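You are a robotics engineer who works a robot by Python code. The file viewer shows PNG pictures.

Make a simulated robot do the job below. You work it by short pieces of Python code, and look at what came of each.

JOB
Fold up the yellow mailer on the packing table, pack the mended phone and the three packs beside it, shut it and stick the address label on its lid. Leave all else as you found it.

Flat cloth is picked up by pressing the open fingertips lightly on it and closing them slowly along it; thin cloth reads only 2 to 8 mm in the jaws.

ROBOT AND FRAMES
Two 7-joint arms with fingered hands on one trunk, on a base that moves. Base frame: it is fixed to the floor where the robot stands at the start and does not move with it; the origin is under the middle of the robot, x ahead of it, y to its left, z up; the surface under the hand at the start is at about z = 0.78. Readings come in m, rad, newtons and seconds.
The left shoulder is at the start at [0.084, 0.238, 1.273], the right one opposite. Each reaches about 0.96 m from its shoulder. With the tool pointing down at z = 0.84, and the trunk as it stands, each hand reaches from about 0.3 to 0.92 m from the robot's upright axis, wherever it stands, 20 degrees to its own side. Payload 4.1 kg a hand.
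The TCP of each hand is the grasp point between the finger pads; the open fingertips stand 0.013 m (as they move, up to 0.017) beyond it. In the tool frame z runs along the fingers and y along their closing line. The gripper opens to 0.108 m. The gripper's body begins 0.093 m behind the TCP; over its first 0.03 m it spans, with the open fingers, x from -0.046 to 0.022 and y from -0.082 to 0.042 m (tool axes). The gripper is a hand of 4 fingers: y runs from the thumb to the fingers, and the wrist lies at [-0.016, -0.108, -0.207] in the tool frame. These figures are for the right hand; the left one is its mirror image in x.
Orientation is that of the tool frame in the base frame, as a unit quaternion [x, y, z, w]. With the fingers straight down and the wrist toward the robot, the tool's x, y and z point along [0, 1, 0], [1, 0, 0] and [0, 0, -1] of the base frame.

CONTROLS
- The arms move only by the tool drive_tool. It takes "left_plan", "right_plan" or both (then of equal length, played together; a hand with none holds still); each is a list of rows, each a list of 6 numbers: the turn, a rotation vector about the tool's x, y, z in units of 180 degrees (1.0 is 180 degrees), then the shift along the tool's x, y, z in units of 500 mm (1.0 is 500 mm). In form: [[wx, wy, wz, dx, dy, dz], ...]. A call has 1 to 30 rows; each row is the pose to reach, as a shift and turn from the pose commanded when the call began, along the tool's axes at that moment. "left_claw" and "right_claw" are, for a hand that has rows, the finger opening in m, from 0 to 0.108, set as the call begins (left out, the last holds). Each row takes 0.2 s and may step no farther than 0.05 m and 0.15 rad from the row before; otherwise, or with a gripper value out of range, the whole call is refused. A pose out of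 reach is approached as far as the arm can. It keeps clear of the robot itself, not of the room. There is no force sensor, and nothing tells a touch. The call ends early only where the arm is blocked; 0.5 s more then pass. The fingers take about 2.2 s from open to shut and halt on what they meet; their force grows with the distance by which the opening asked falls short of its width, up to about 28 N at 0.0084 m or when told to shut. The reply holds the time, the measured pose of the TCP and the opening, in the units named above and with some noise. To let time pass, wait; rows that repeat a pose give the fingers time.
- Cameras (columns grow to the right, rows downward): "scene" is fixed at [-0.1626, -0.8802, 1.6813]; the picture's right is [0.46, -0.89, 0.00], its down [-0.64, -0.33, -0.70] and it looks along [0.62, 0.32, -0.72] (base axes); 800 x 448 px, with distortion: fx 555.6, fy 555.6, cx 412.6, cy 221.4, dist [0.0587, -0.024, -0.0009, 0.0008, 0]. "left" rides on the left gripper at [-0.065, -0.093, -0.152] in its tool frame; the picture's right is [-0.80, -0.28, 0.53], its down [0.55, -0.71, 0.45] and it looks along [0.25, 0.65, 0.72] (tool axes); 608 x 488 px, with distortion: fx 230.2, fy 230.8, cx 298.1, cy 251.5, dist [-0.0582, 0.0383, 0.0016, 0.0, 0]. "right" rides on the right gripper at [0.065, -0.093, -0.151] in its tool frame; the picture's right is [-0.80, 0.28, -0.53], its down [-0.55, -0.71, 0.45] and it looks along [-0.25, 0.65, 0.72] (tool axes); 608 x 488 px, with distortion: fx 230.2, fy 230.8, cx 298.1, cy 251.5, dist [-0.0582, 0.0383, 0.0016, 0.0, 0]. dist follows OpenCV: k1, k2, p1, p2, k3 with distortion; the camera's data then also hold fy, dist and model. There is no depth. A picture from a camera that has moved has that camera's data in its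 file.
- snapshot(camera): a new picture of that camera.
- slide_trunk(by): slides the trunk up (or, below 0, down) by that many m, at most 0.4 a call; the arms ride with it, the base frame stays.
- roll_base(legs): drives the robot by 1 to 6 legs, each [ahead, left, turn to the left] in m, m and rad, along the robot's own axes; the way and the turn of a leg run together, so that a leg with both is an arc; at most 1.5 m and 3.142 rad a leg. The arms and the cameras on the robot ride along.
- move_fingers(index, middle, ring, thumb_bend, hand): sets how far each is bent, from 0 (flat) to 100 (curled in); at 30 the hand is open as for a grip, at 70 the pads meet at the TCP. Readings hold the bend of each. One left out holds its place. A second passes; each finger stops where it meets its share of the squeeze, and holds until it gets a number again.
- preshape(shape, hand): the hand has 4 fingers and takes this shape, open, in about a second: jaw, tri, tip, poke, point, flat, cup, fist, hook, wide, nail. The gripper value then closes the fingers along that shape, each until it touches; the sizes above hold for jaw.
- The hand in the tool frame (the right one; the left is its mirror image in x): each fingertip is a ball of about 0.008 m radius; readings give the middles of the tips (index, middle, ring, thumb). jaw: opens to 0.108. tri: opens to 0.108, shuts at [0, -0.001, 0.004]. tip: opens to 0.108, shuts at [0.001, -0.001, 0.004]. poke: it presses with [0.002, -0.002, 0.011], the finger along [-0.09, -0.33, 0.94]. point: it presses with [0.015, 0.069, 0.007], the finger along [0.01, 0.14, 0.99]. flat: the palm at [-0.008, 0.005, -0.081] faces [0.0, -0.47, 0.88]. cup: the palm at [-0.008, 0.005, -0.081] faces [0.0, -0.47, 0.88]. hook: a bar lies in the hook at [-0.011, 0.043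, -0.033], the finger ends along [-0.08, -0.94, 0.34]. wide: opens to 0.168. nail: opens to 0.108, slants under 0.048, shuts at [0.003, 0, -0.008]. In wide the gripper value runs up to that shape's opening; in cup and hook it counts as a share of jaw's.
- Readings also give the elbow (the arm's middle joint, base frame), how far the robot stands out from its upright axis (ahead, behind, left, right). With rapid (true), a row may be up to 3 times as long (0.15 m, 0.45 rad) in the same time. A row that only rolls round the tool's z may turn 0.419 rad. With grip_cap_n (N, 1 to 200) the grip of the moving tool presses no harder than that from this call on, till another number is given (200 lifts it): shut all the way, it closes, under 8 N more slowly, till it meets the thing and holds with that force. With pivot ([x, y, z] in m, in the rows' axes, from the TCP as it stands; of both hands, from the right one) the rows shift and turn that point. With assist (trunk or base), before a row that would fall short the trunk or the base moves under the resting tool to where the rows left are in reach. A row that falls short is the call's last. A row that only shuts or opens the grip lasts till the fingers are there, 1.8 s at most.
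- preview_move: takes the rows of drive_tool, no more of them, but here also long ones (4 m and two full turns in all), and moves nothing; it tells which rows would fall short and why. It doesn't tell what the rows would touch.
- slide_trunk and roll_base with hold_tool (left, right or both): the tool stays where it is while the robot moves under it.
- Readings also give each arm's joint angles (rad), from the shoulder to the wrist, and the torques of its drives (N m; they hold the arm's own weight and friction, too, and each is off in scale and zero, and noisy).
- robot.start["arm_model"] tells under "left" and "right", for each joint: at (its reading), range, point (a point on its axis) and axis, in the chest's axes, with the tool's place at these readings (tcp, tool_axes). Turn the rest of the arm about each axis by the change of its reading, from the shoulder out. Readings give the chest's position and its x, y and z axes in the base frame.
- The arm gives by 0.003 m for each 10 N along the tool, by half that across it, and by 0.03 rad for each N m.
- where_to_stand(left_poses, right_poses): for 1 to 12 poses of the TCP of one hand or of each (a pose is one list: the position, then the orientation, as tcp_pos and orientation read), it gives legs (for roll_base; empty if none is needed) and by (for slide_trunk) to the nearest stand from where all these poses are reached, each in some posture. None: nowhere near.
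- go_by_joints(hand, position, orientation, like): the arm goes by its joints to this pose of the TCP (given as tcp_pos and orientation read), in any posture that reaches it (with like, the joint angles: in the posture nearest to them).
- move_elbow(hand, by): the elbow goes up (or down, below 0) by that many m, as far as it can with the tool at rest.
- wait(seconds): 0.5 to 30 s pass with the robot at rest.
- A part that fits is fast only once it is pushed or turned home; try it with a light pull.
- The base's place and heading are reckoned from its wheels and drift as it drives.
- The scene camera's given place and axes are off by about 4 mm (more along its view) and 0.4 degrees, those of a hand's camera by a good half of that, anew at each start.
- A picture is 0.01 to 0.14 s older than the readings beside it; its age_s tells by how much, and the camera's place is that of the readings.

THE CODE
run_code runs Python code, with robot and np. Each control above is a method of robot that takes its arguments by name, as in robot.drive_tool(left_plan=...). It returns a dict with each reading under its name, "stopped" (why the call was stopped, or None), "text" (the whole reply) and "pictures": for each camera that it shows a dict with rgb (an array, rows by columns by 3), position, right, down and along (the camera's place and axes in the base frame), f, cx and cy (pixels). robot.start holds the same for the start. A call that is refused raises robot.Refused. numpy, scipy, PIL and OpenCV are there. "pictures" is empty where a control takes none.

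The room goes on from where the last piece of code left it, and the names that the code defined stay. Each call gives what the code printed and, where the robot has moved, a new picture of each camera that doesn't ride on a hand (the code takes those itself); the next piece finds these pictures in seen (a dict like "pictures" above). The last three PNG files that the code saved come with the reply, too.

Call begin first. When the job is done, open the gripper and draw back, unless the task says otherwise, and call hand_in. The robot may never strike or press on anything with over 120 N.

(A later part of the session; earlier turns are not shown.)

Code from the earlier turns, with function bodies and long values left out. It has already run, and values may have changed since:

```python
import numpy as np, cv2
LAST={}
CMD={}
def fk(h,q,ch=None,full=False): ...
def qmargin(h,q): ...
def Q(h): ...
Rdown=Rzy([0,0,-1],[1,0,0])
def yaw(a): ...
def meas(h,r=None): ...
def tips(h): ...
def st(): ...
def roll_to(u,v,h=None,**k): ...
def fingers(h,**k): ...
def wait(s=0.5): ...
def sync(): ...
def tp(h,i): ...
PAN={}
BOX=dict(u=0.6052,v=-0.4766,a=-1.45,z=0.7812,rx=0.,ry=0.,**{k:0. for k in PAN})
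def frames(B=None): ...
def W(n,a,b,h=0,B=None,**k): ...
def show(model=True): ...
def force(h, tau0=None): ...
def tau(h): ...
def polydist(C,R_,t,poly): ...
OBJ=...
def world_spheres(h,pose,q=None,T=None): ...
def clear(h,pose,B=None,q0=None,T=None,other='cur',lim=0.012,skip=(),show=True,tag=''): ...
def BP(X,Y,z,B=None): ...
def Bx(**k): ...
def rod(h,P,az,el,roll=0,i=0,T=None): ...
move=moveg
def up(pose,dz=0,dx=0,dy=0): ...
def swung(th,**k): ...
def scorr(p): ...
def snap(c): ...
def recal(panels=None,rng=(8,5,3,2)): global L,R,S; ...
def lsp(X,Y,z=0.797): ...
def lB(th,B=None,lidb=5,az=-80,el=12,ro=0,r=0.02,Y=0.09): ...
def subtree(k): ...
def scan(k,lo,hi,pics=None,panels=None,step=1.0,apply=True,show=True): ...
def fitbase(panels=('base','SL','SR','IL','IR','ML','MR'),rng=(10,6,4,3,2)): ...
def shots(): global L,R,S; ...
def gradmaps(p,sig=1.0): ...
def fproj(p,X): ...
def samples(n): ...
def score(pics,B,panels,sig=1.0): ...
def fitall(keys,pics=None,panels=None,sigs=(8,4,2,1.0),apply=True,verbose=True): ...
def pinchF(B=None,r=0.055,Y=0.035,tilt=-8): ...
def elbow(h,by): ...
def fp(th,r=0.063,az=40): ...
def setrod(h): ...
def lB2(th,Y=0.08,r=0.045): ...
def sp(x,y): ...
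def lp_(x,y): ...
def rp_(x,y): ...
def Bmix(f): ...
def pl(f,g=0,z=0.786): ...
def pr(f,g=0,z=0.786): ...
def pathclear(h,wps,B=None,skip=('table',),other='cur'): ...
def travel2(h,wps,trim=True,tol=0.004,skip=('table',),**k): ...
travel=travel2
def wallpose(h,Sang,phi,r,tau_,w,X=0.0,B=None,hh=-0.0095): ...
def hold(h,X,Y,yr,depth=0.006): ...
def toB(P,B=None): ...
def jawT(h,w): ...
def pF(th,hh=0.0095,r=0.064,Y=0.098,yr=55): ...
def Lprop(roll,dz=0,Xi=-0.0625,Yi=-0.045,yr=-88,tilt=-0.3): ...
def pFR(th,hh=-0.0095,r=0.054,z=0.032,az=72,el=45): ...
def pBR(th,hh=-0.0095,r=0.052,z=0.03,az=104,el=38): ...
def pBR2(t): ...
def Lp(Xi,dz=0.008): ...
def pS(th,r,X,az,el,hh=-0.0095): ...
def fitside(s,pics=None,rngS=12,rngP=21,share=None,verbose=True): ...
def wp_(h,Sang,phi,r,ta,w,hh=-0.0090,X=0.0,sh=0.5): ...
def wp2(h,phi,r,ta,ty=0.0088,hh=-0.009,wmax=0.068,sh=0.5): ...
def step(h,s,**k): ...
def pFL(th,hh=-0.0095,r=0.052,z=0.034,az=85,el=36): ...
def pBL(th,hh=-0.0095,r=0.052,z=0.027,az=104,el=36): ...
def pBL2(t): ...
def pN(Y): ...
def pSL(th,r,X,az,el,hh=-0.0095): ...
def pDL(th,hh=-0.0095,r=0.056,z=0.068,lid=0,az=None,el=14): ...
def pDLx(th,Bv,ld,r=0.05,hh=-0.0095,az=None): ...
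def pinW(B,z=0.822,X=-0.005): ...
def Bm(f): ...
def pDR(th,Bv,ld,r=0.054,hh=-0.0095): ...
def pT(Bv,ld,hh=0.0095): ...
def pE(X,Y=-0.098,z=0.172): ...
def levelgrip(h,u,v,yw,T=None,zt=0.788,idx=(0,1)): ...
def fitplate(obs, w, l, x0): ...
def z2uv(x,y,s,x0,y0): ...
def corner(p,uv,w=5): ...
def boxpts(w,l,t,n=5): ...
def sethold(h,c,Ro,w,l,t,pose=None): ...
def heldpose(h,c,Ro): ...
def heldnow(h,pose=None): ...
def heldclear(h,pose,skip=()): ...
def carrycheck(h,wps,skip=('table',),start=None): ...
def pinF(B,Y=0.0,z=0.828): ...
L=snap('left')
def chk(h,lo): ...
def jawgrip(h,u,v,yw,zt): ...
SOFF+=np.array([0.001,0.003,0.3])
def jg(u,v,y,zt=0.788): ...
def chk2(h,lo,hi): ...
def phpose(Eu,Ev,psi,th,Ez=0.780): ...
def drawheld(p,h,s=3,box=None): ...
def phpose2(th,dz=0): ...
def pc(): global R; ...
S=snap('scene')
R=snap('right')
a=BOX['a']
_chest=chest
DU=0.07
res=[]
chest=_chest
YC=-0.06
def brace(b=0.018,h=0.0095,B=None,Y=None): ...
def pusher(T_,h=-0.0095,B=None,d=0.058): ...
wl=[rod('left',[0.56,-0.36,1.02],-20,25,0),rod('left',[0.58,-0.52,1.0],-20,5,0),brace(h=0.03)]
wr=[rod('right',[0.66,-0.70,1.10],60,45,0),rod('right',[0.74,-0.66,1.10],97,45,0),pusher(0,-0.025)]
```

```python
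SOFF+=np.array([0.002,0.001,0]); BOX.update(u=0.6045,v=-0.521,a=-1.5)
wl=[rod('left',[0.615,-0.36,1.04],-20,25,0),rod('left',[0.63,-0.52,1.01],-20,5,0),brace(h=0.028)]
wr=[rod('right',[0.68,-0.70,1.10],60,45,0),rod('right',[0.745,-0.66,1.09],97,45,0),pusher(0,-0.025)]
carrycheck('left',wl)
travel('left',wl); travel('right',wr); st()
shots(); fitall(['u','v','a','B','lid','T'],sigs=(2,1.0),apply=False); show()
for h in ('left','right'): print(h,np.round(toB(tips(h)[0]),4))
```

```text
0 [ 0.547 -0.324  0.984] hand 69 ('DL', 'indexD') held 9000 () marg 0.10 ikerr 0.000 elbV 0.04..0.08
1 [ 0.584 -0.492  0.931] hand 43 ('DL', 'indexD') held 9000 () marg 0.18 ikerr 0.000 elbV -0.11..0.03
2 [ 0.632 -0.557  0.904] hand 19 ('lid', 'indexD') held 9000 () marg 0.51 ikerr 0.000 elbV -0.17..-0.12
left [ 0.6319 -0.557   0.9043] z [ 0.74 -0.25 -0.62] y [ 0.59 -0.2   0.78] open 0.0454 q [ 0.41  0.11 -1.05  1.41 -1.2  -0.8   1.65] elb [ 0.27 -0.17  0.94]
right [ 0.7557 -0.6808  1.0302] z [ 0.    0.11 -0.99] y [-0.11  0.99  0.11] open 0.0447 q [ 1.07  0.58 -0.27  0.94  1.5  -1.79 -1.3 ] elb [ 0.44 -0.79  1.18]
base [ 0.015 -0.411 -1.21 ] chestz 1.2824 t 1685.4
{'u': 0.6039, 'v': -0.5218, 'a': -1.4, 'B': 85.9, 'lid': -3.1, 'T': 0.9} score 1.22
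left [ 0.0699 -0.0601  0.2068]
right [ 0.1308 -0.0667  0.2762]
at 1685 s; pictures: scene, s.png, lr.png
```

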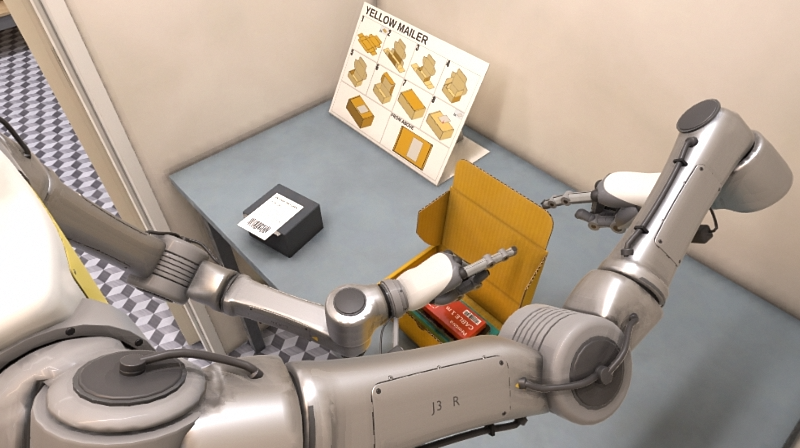

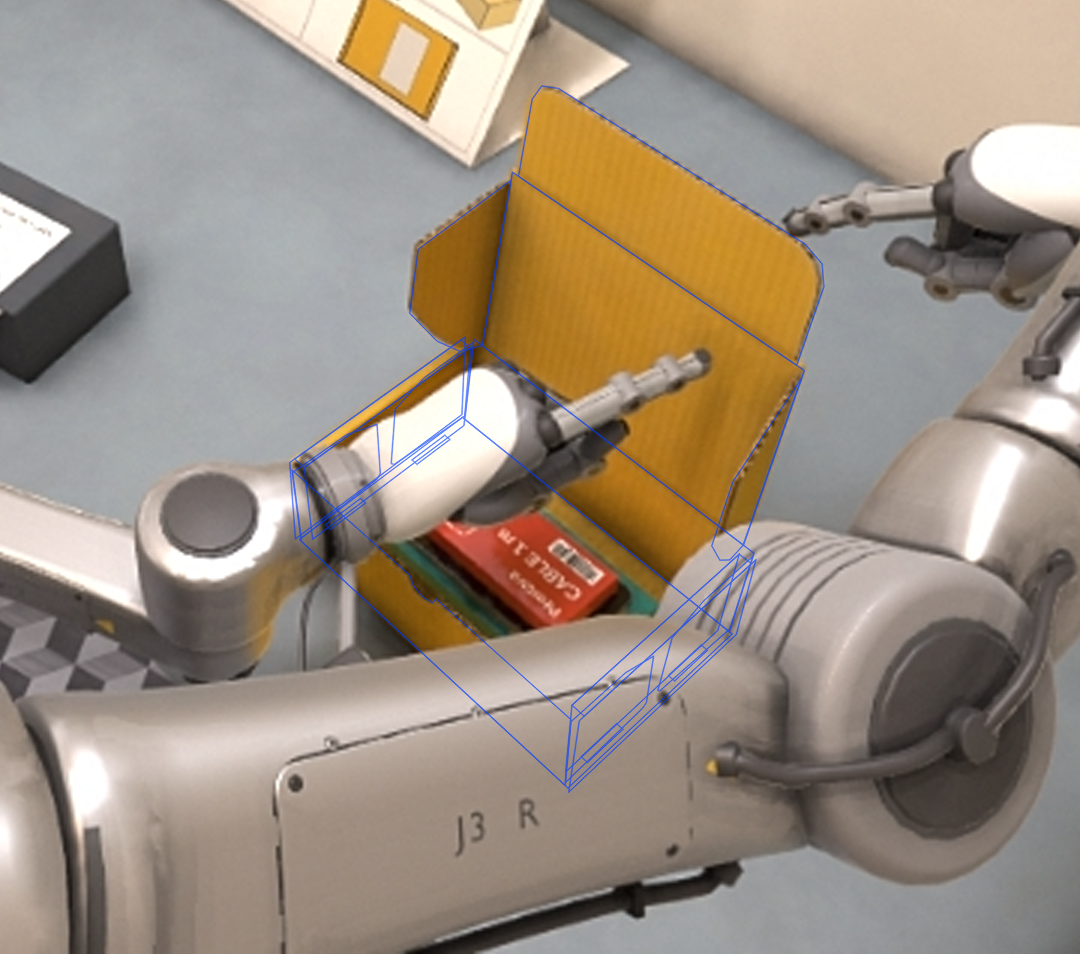

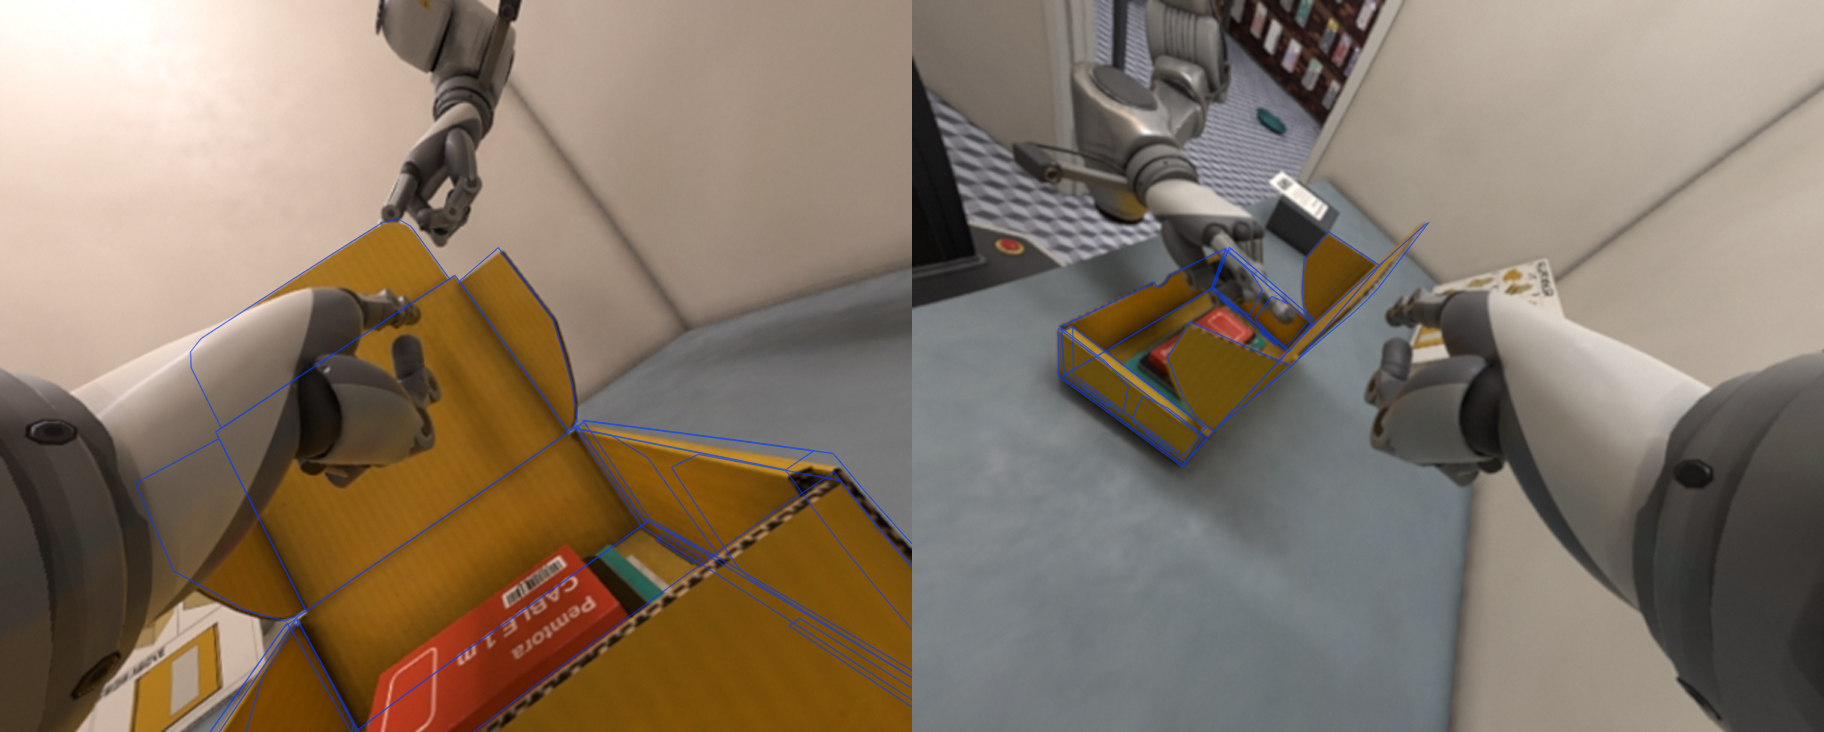

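```python
B0=dict(BOX)
def rep():
    Fr=frames()
    for h,n in (('left','lid'),('right','T')):
        R_,t_=Fr[n]; print(h,n,np.round((tips(h)[0]-t_)@R_,4),'tooltip',np.round(tp(h,0),4))
TL0=np.array(LAST['left_fingertips']); TR0=np.array(LAST['right_fingertips'])
def brace(b=0.018,h=0.0095,B=None,Y=None): return rod('left',W('lid',0.143-b,YC if Y is None else Y,h,B=B),-20,0,0,T=TL0)
def pusher(T_,h=-0.0095,B=None,d=0.058):
    B=dict(B or BOX); B['T']=T_; return rod('right',W('T',d,YC-0.005,h,B=B),97,45,0,T=TR0)
tl,tr=tau('left'),tau('right')
move(left=brace(b=0.016,h=0.009,B=B0),right=pusher(0,-0.012,B=B0),ds=0.006,quiet=True)
move(right=[pusher(t,B=B0) for t in (5,15,25)],ds=0.005,hold=2,quiet=True)
print(np.round(force('left',tl),1),np.round(force('right',tr),1))
shots(); BOX['T']=12; fitall(['T','lid','B','u','v','a'],sigs=(8,4,2,1.0)); rep(); show()
```

```text
[-4.1  1.  -0.4] [1.9 0.  0. ]
{'T': 12.2, 'lid': 0.7, 'B': 86.4, 'u': 0.6123, 'v': -0.5226, 'a': -1.0} score 1.30
left lid [ 0.1283 -0.0584  0.0076] tooltip [-0.0125  0.0964 -0.0173]
right T [ 0.0583 -0.0665 -0.0072] tooltip [ 0.0123  0.0953 -0.0177]
at 1689 s; pictures: scene, s.png, lr.png
```

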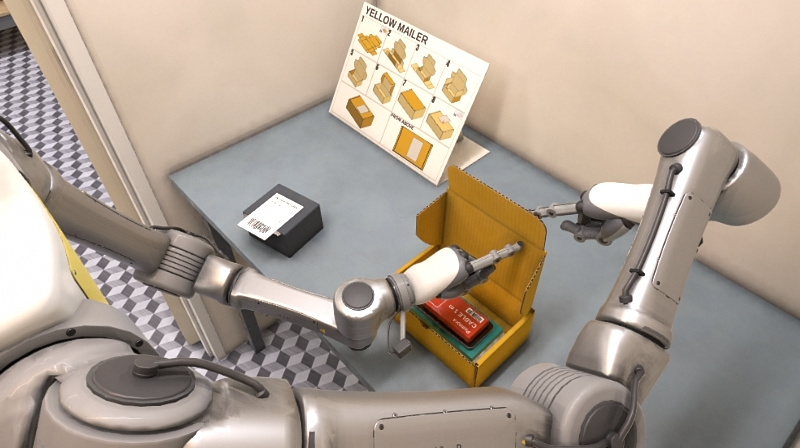

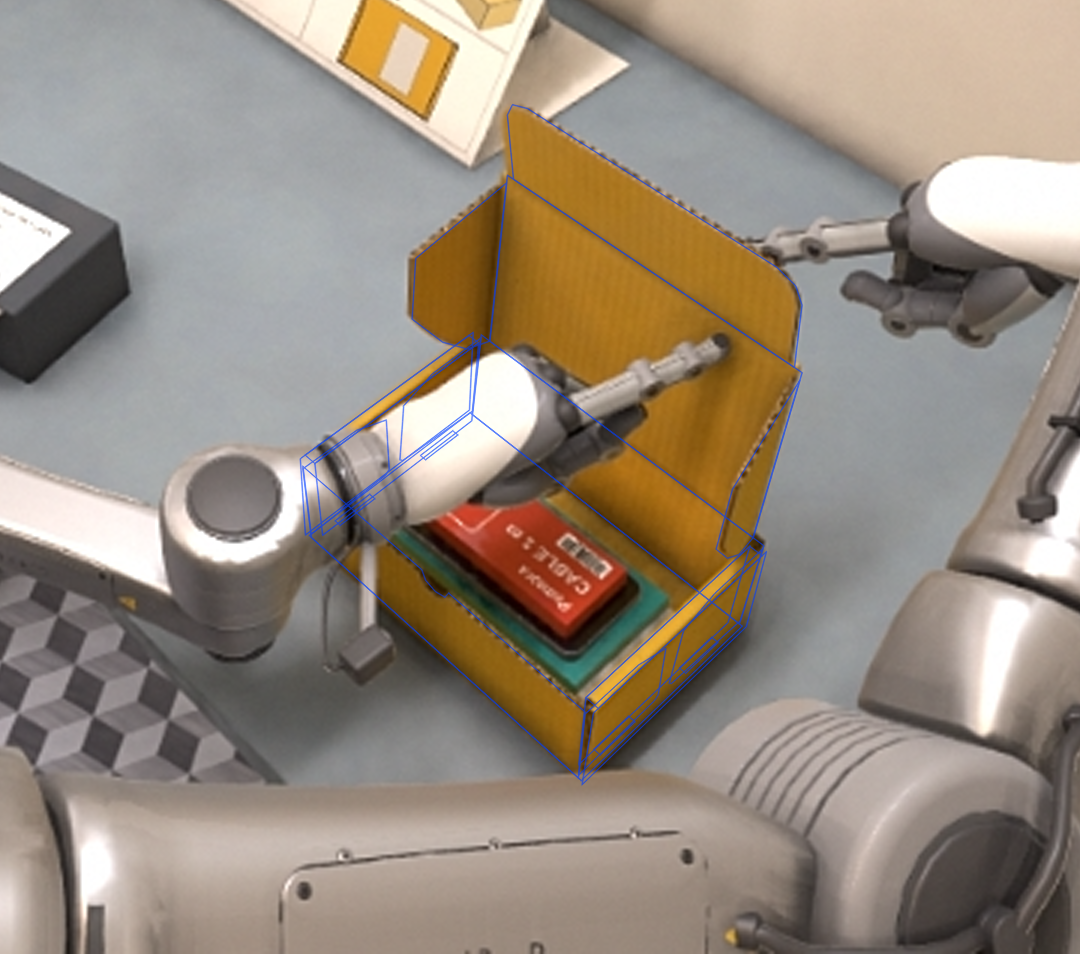

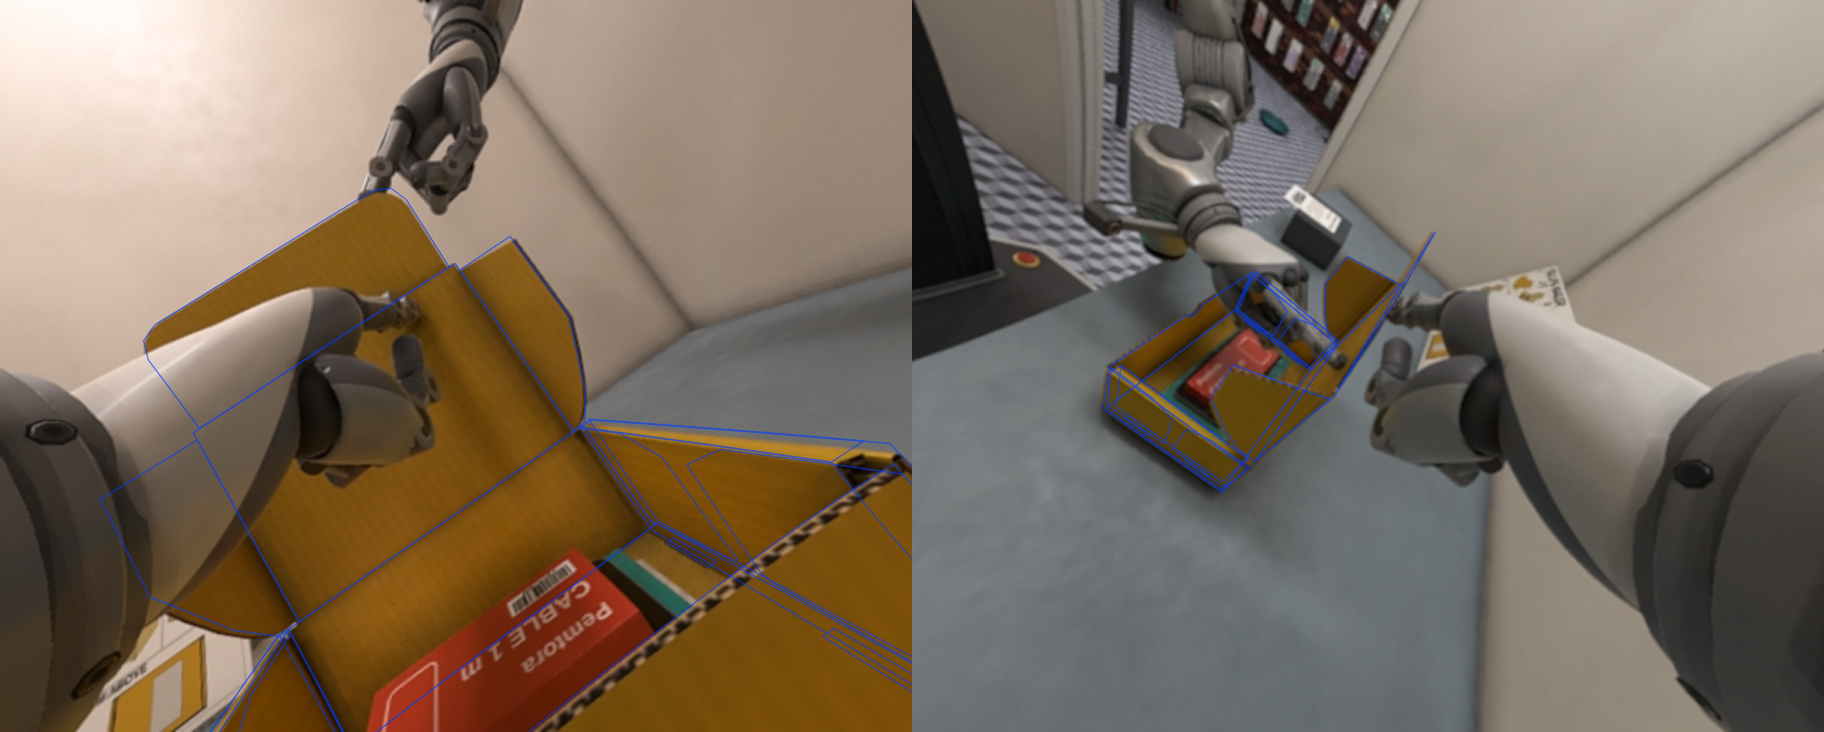

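```python
def stepT(dT,sigs=(6,3,1.0),dz=0):
    T0=BOX['T']; B=dict(BOX)
    m=meas('right'); off=CMD['right'][0]-m[0]
    # keep the present lag: move the command by the arc's increment
    p0=pusher(T0,B=B)[0]; c=CMD['right']
    wp=[(c[0]+pusher(T0+t,B=B)[0]-p0,c[1]) for t in np.linspace(0,dT,4)[1:]]
    move(right=wp,ds=0.005,hold=2,quiet=True)
    shots(); BOX['T']=T0+0.7*dT; fitall(['T','lid','u','v','a','B'],sigs=sigs); rep()
    print('F',np.round(force('left',tl),1),np.round(force('right',tr),1))
stepT(20); stepT(20); show()
```

```text
{'T': 22.6, 'lid': 3.4, 'u': 0.6245, 'v': -0.5199, 'a': 1.6, 'B': 89.2} score 1.31
left lid [ 0.1356 -0.064   0.0084] tooltip [-0.0111  0.1014 -0.0214]
right T [ 0.0615 -0.0672 -0.0074] tooltip [ 0.0104  0.099  -0.0204]
F [-8.3  2.6 -0.2] [ 3.8  0.1 -0.1]
{'T': 39.7, 'lid': 2.9, 'u': 0.6284, 'v': -0.5222, 'a': 1.6, 'B': 89.7} score 1.29
left lid [ 0.1342 -0.0618  0.0119] tooltip [-0.0115  0.1002 -0.0212]
right T [ 0.0663 -0.0639 -0.005 ] tooltip [ 0.0105  0.1    -0.0214]
F [-8.2  2.3 -1.3] [3.6 0.1 2.6]
at 1693 s; pictures: scene, s.png, lr.png
```

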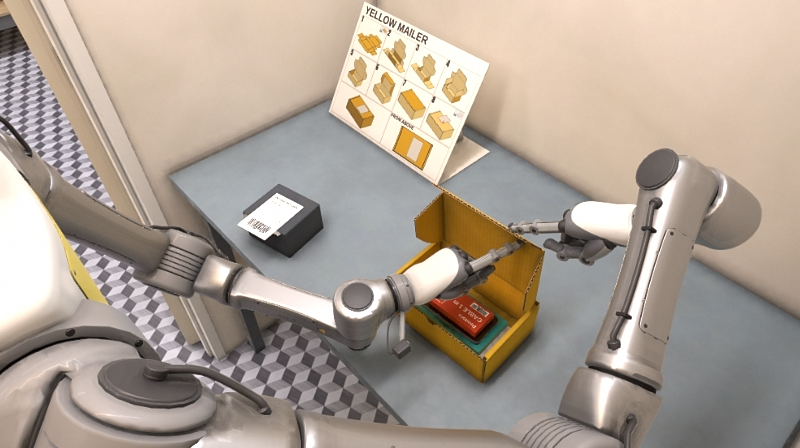

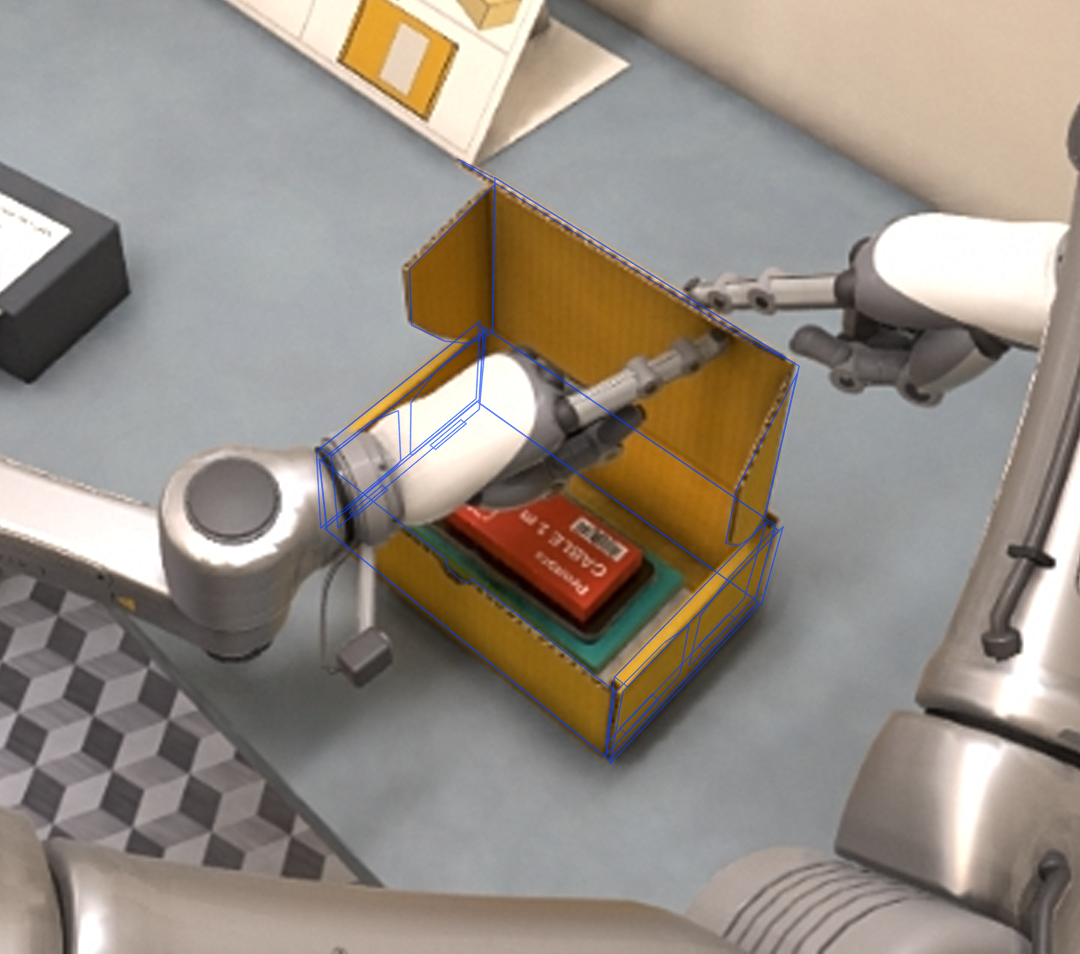

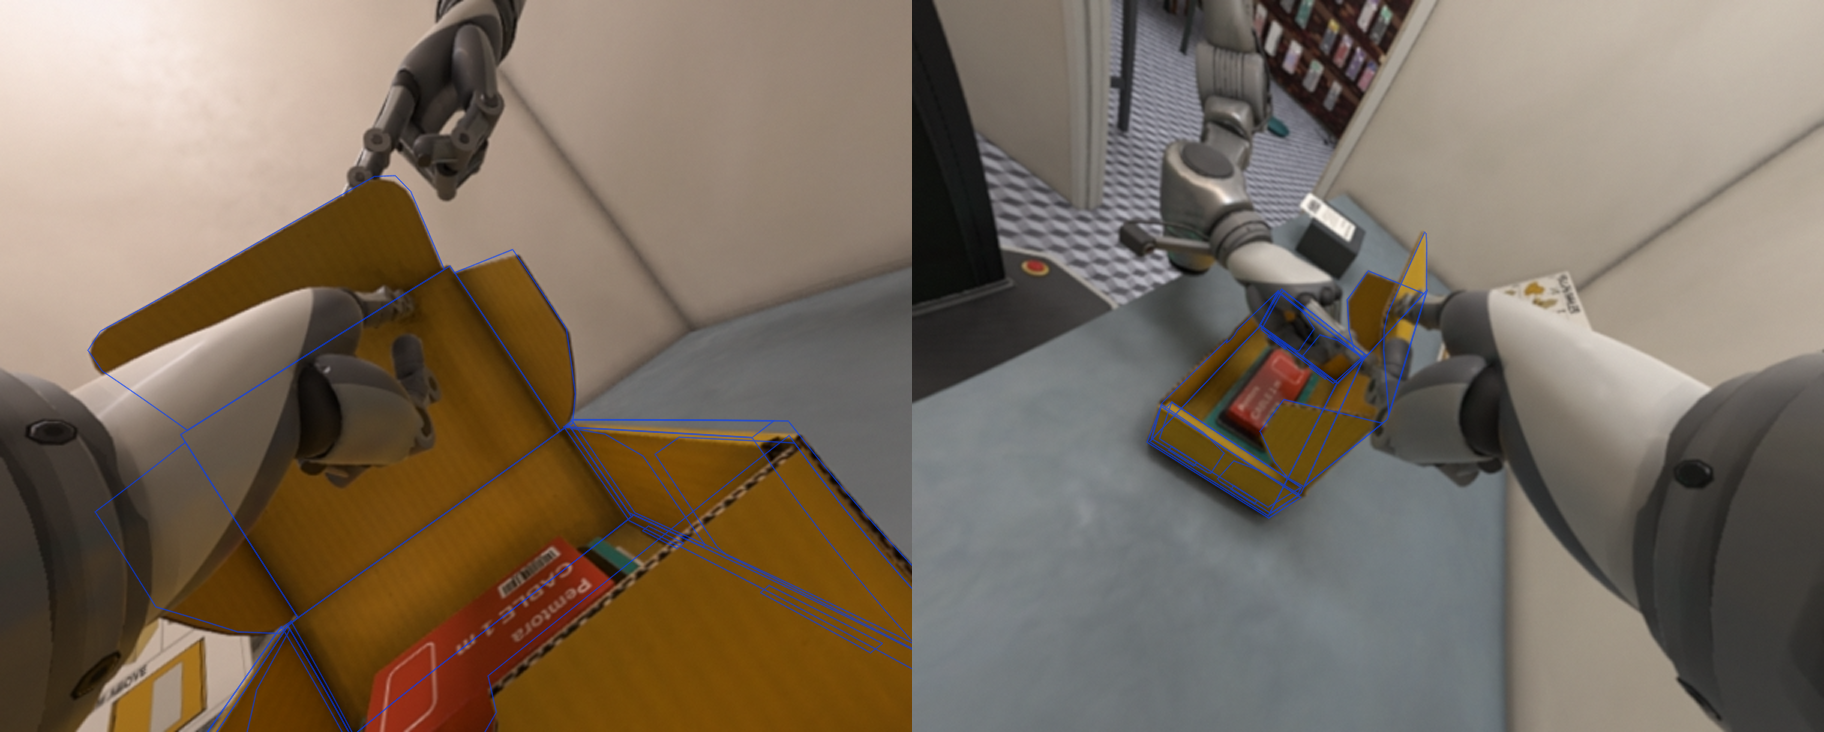

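```python
def stepT(dT,dd=0.0,dl=(0,0,0),sigs=(6,3,1.0)):
    T0=BOX['T']; B=dict(BOX); R_,t_=frames(B)['T']; d0=((tips('right')[0]-t_)@R_)[0]
    p0=pusher(T0,B=B,d=d0)[0]; c=CMD['right']; cl=CMD['left']
    fs=np.linspace(0,1,4)[1:]
    wp=[(c[0]+pusher(T0+dT*f,B=B,d=d0+dd*f)[0]-p0,c[1]) for f in fs]
    move(right=wp,left=[(cl[0]+np.array(dl)*f,cl[1]) for f in fs],ds=0.005,hold=2,quiet=True)
    shots(); BOX['T']=T0+0.9*dT; fitall(['T','lid','u','v','a','B'],sigs=sigs); rep()
    print('F',np.round(force('left',tl),1),np.round(force('right',tr),1))
stepT(18,-0.008,(0,0,-0.008)); stepT(16,-0.002,(0,0,-0.010)); show()
```

```text
{'T': 57.1, 'lid': 3.8, 'u': 0.6281, 'v': -0.5217, 'a': 0.9, 'B': 89.5} score 1.23
left lid [ 0.1319 -0.0608  0.0095] tooltip [-0.0123  0.1015 -0.023 ]
right T [ 0.0605 -0.0626 -0.0078] tooltip [ 0.0124  0.1017 -0.0232]
F [-5.4  0.5  0.5] [1.1 0.9 4. ]
{'T': 69.3, 'lid': 4.7, 'u': 0.628, 'v': -0.5222, 'a': 1.6, 'B': 89.4} score 1.27
left lid [ 0.1294 -0.0623  0.01  ] tooltip [-0.0124  0.1058 -0.0283]
right T [ 0.0631 -0.0639 -0.006 ] tooltip [ 0.0144  0.1024 -0.0242]
F [-4.3  0.3  1.8] [0.7 1.  4.3]
at 1697 s; pictures: scene, s.png, lr.png
```

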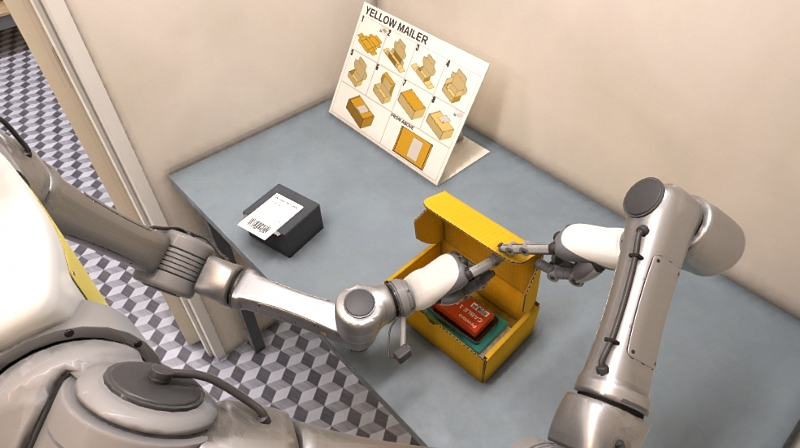

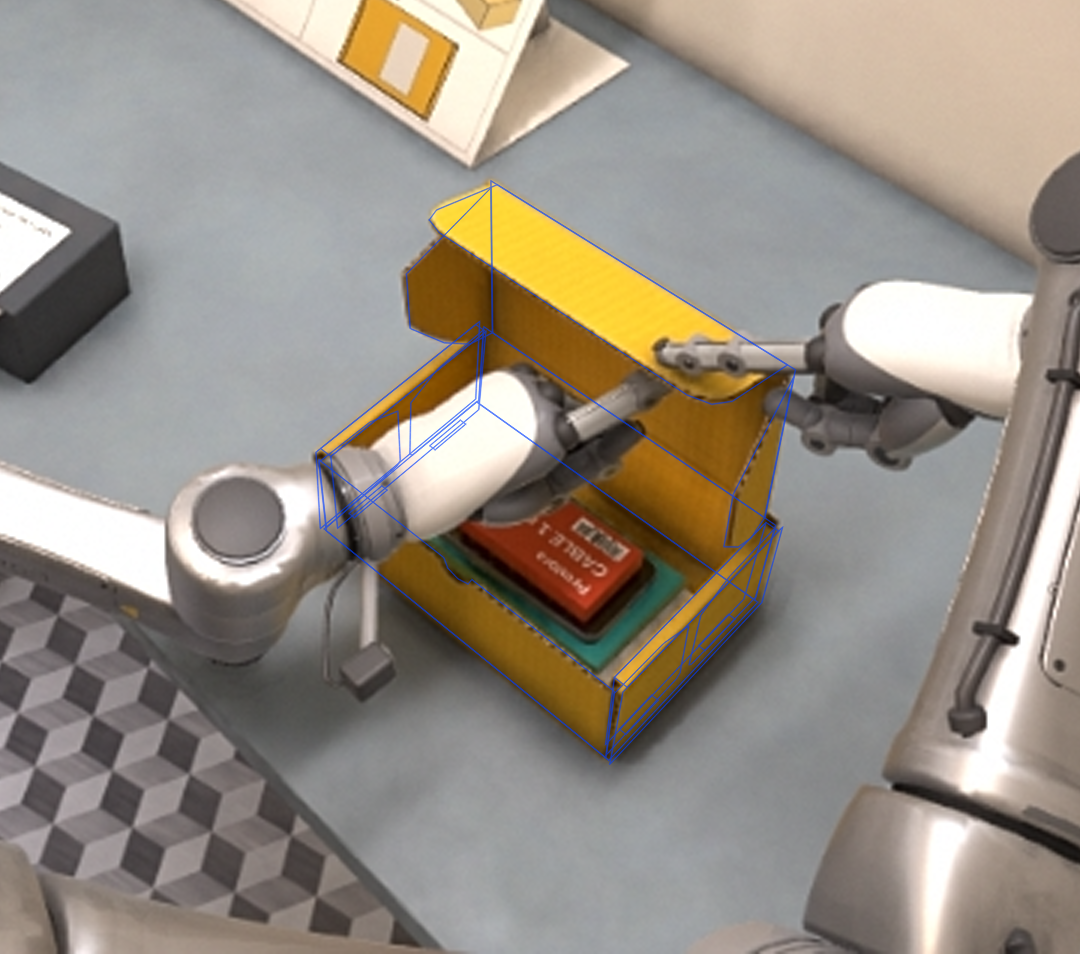

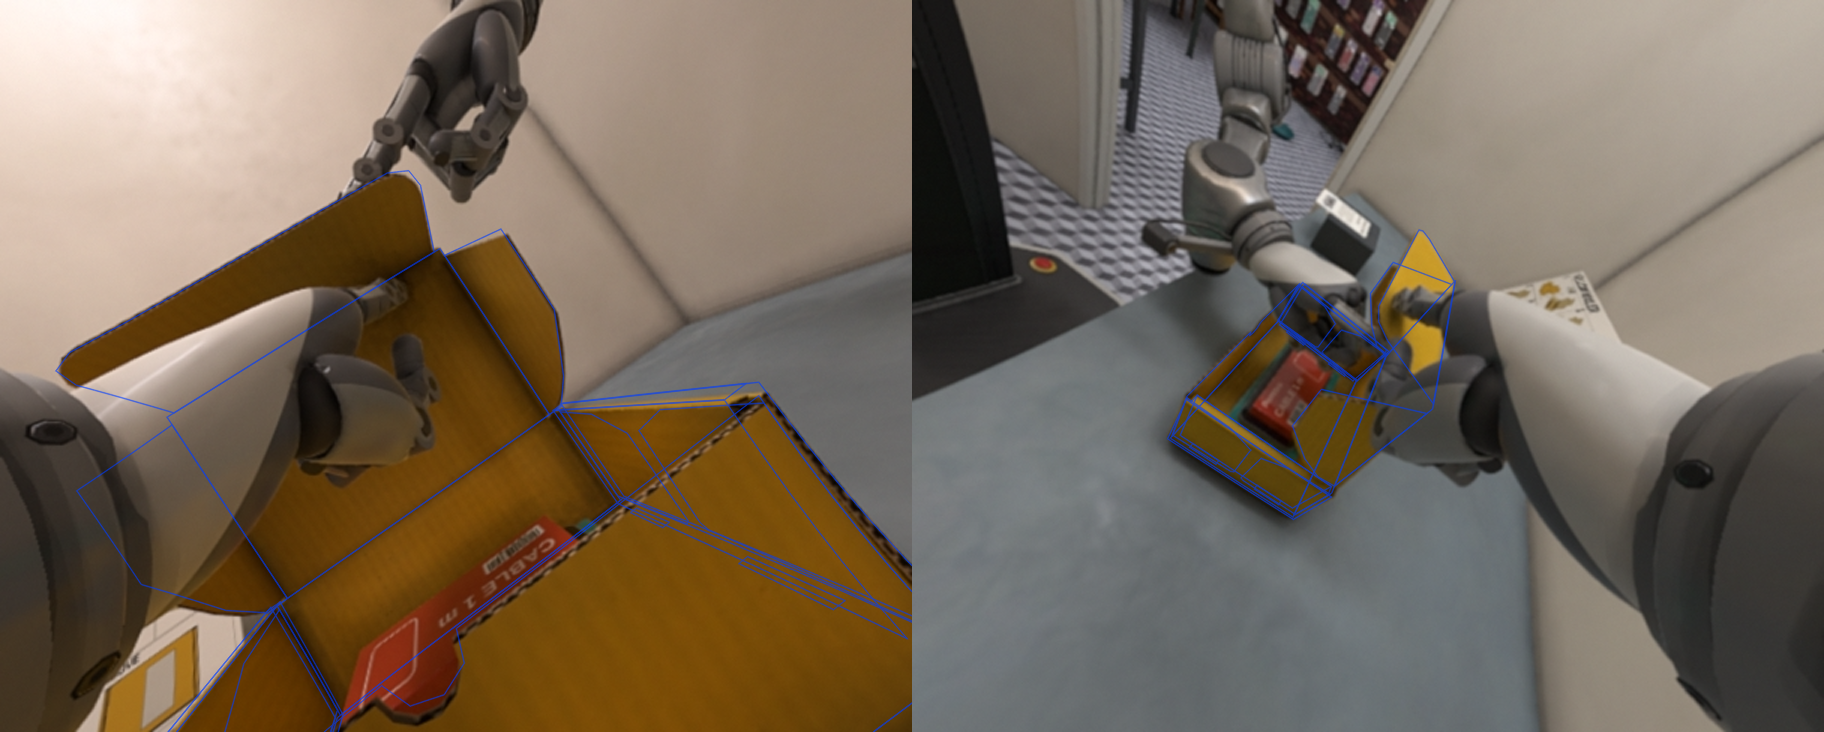

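```python
clear('left',meas('left'),lim=0.03); clear('right',meas('right'),lim=0.03)
stepT(14,-0.003,(0,0,-0.004)); clear('left',meas('left'),lim=0.02); clear('right',meas('right'),lim=0.02)
stepT(12,-0.002); clear('left',meas('left'),lim=0.02); clear('right',meas('right'),lim=0.02); show()
```

```text
left ik 0.000 marg 0.51 elb [ 0.28 -0.18  0.94] | lid-indexD 1, T-indexD 7, other:indexD-indexP 18
 right ik 0.000 marg 0.28 elb [ 0.36 -0.86  1.1 ] | T-indexD -3, other:indexP-indexD 26
{'T': 82.0, 'lid': 5.4, 'u': 0.6273, 'v': -0.5219, 'a': 1.5, 'B': 89.1} score 1.31
left lid [ 0.1285 -0.0621  0.0099] tooltip [-0.0129  0.1083 -0.032 ]
right T [ 0.0604 -0.0623 -0.0041] tooltip [ 0.0158  0.1027 -0.023 ]
F [-3.7  0.4  0.2] [0.4 1.  3.3]
 left ik 0.000 marg 0.51 elb [ 0.28 -0.18  0.94] | lid-indexD 1, T-indexM 4, other:indexD-indexP 7
 right ik 0.000 marg 0.30 elb [ 0.36 -0.86  1.09] | T-indexD -5, other:indexP-indexD 12
{'T': 89.7, 'lid': 4.4, 'u': 0.6275, 'v': -0.5218, 'a': 2.1, 'B': 89.2} score 1.25
left lid [ 0.1273 -0.063   0.0112] tooltip [-0.0127  0.1083 -0.0308]
right T [ 0.0746 -0.0609 -0.0077] tooltip [ 0.0293  0.1056 -0.0328]
F [-3.  -0.2  0.3] [-0.1  1.8  3.4]
 left ik 0.000 marg 0.51 elb [ 0.28 -0.18  0.94] | T-indexP 2, lid-indexD 2, other:indexD-indexP 13
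 right ik 0.000 marg 0.32 elb [ 0.35 -0.85  1.09] | T-indexD -1, other:indexP-indexD 16
at 1700 s; pictures: scene, s.png, lr.png
```

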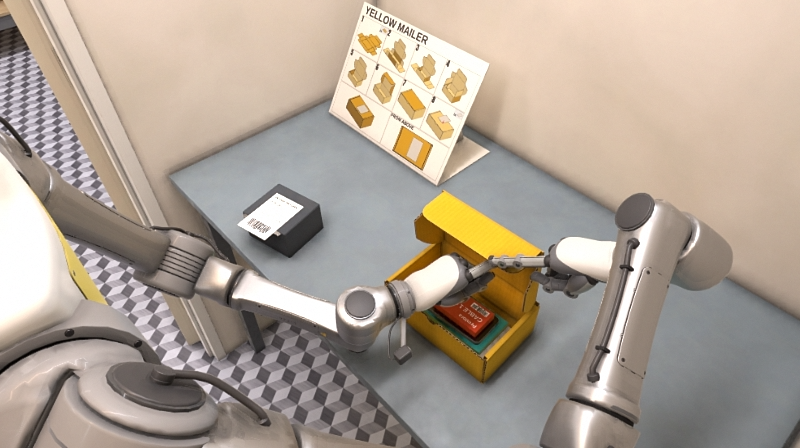

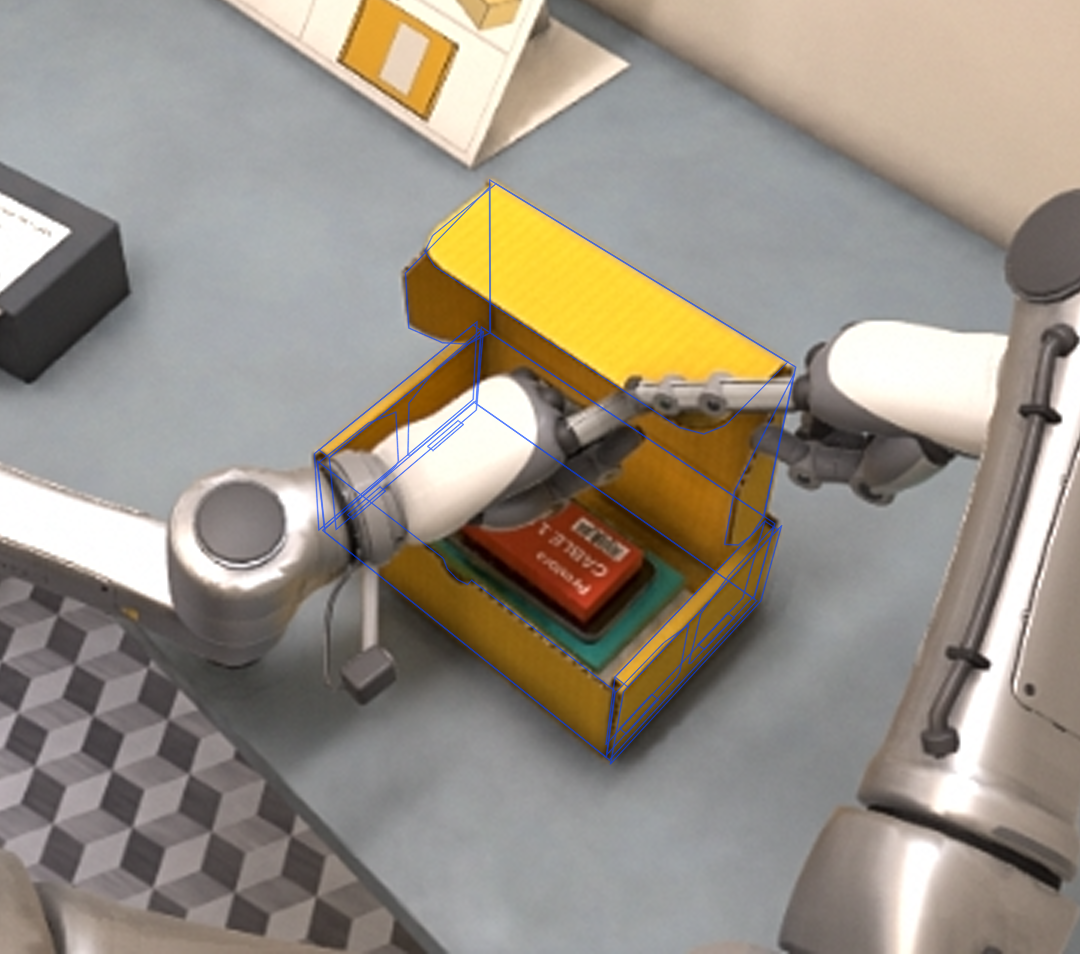

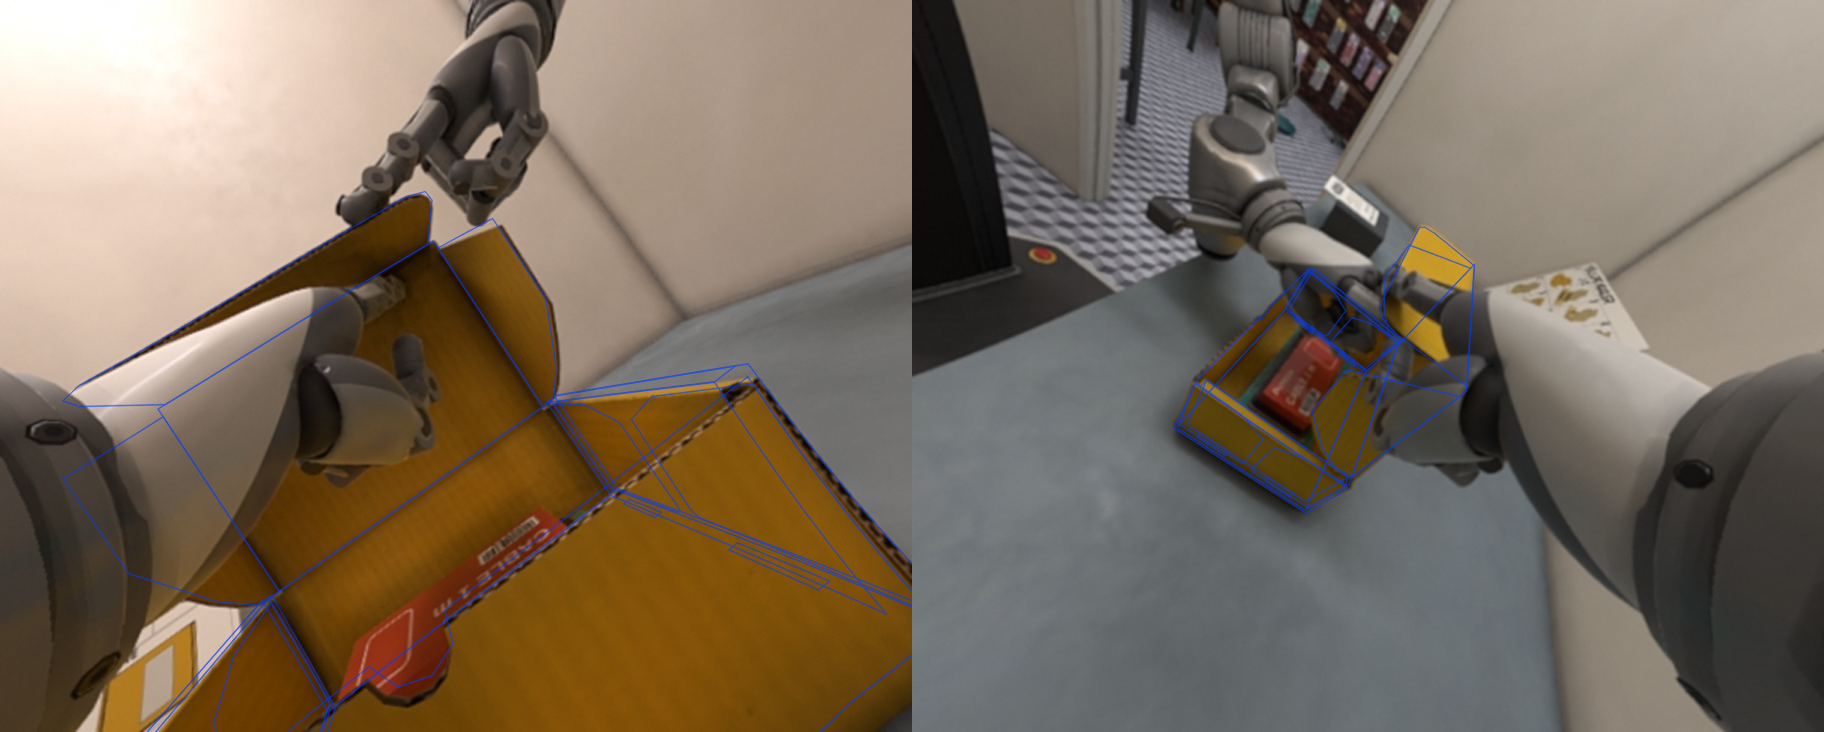

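```python
c=CMD['right']
move(right=[up(c,0.02,0.004),up(c,0.045,0.018),up(c,0.075,0.03)],ds=0.008,hold=2,quiet=True)
fingers('right',index=20); fingers('right',index=8); wait(0.5); print(tp('right',0))
shots(); BOX['T']=58; fitall(['T','lid','u','v','a','B','DL','DR'],sigs=(8,4,2,1.0)); rep(); show()
```

```text
[ 0.0117  0.0944 -0.0165]
{'T': 59.7, 'lid': -7.6, 'u': 0.628, 'v': -0.5218, 'a': 1.5, 'B': 90.1, 'DL': 82.7, 'DR': 78.4} score 1.30
left lid [ 0.1184 -0.0616  0.0321] tooltip [-0.012   0.1053 -0.0278]
right T [ 0.0793 -0.0695 -0.0156] tooltip [ 0.0117  0.0944 -0.0165]
at 1706 s; pictures: scene, s.png, lr.png
```

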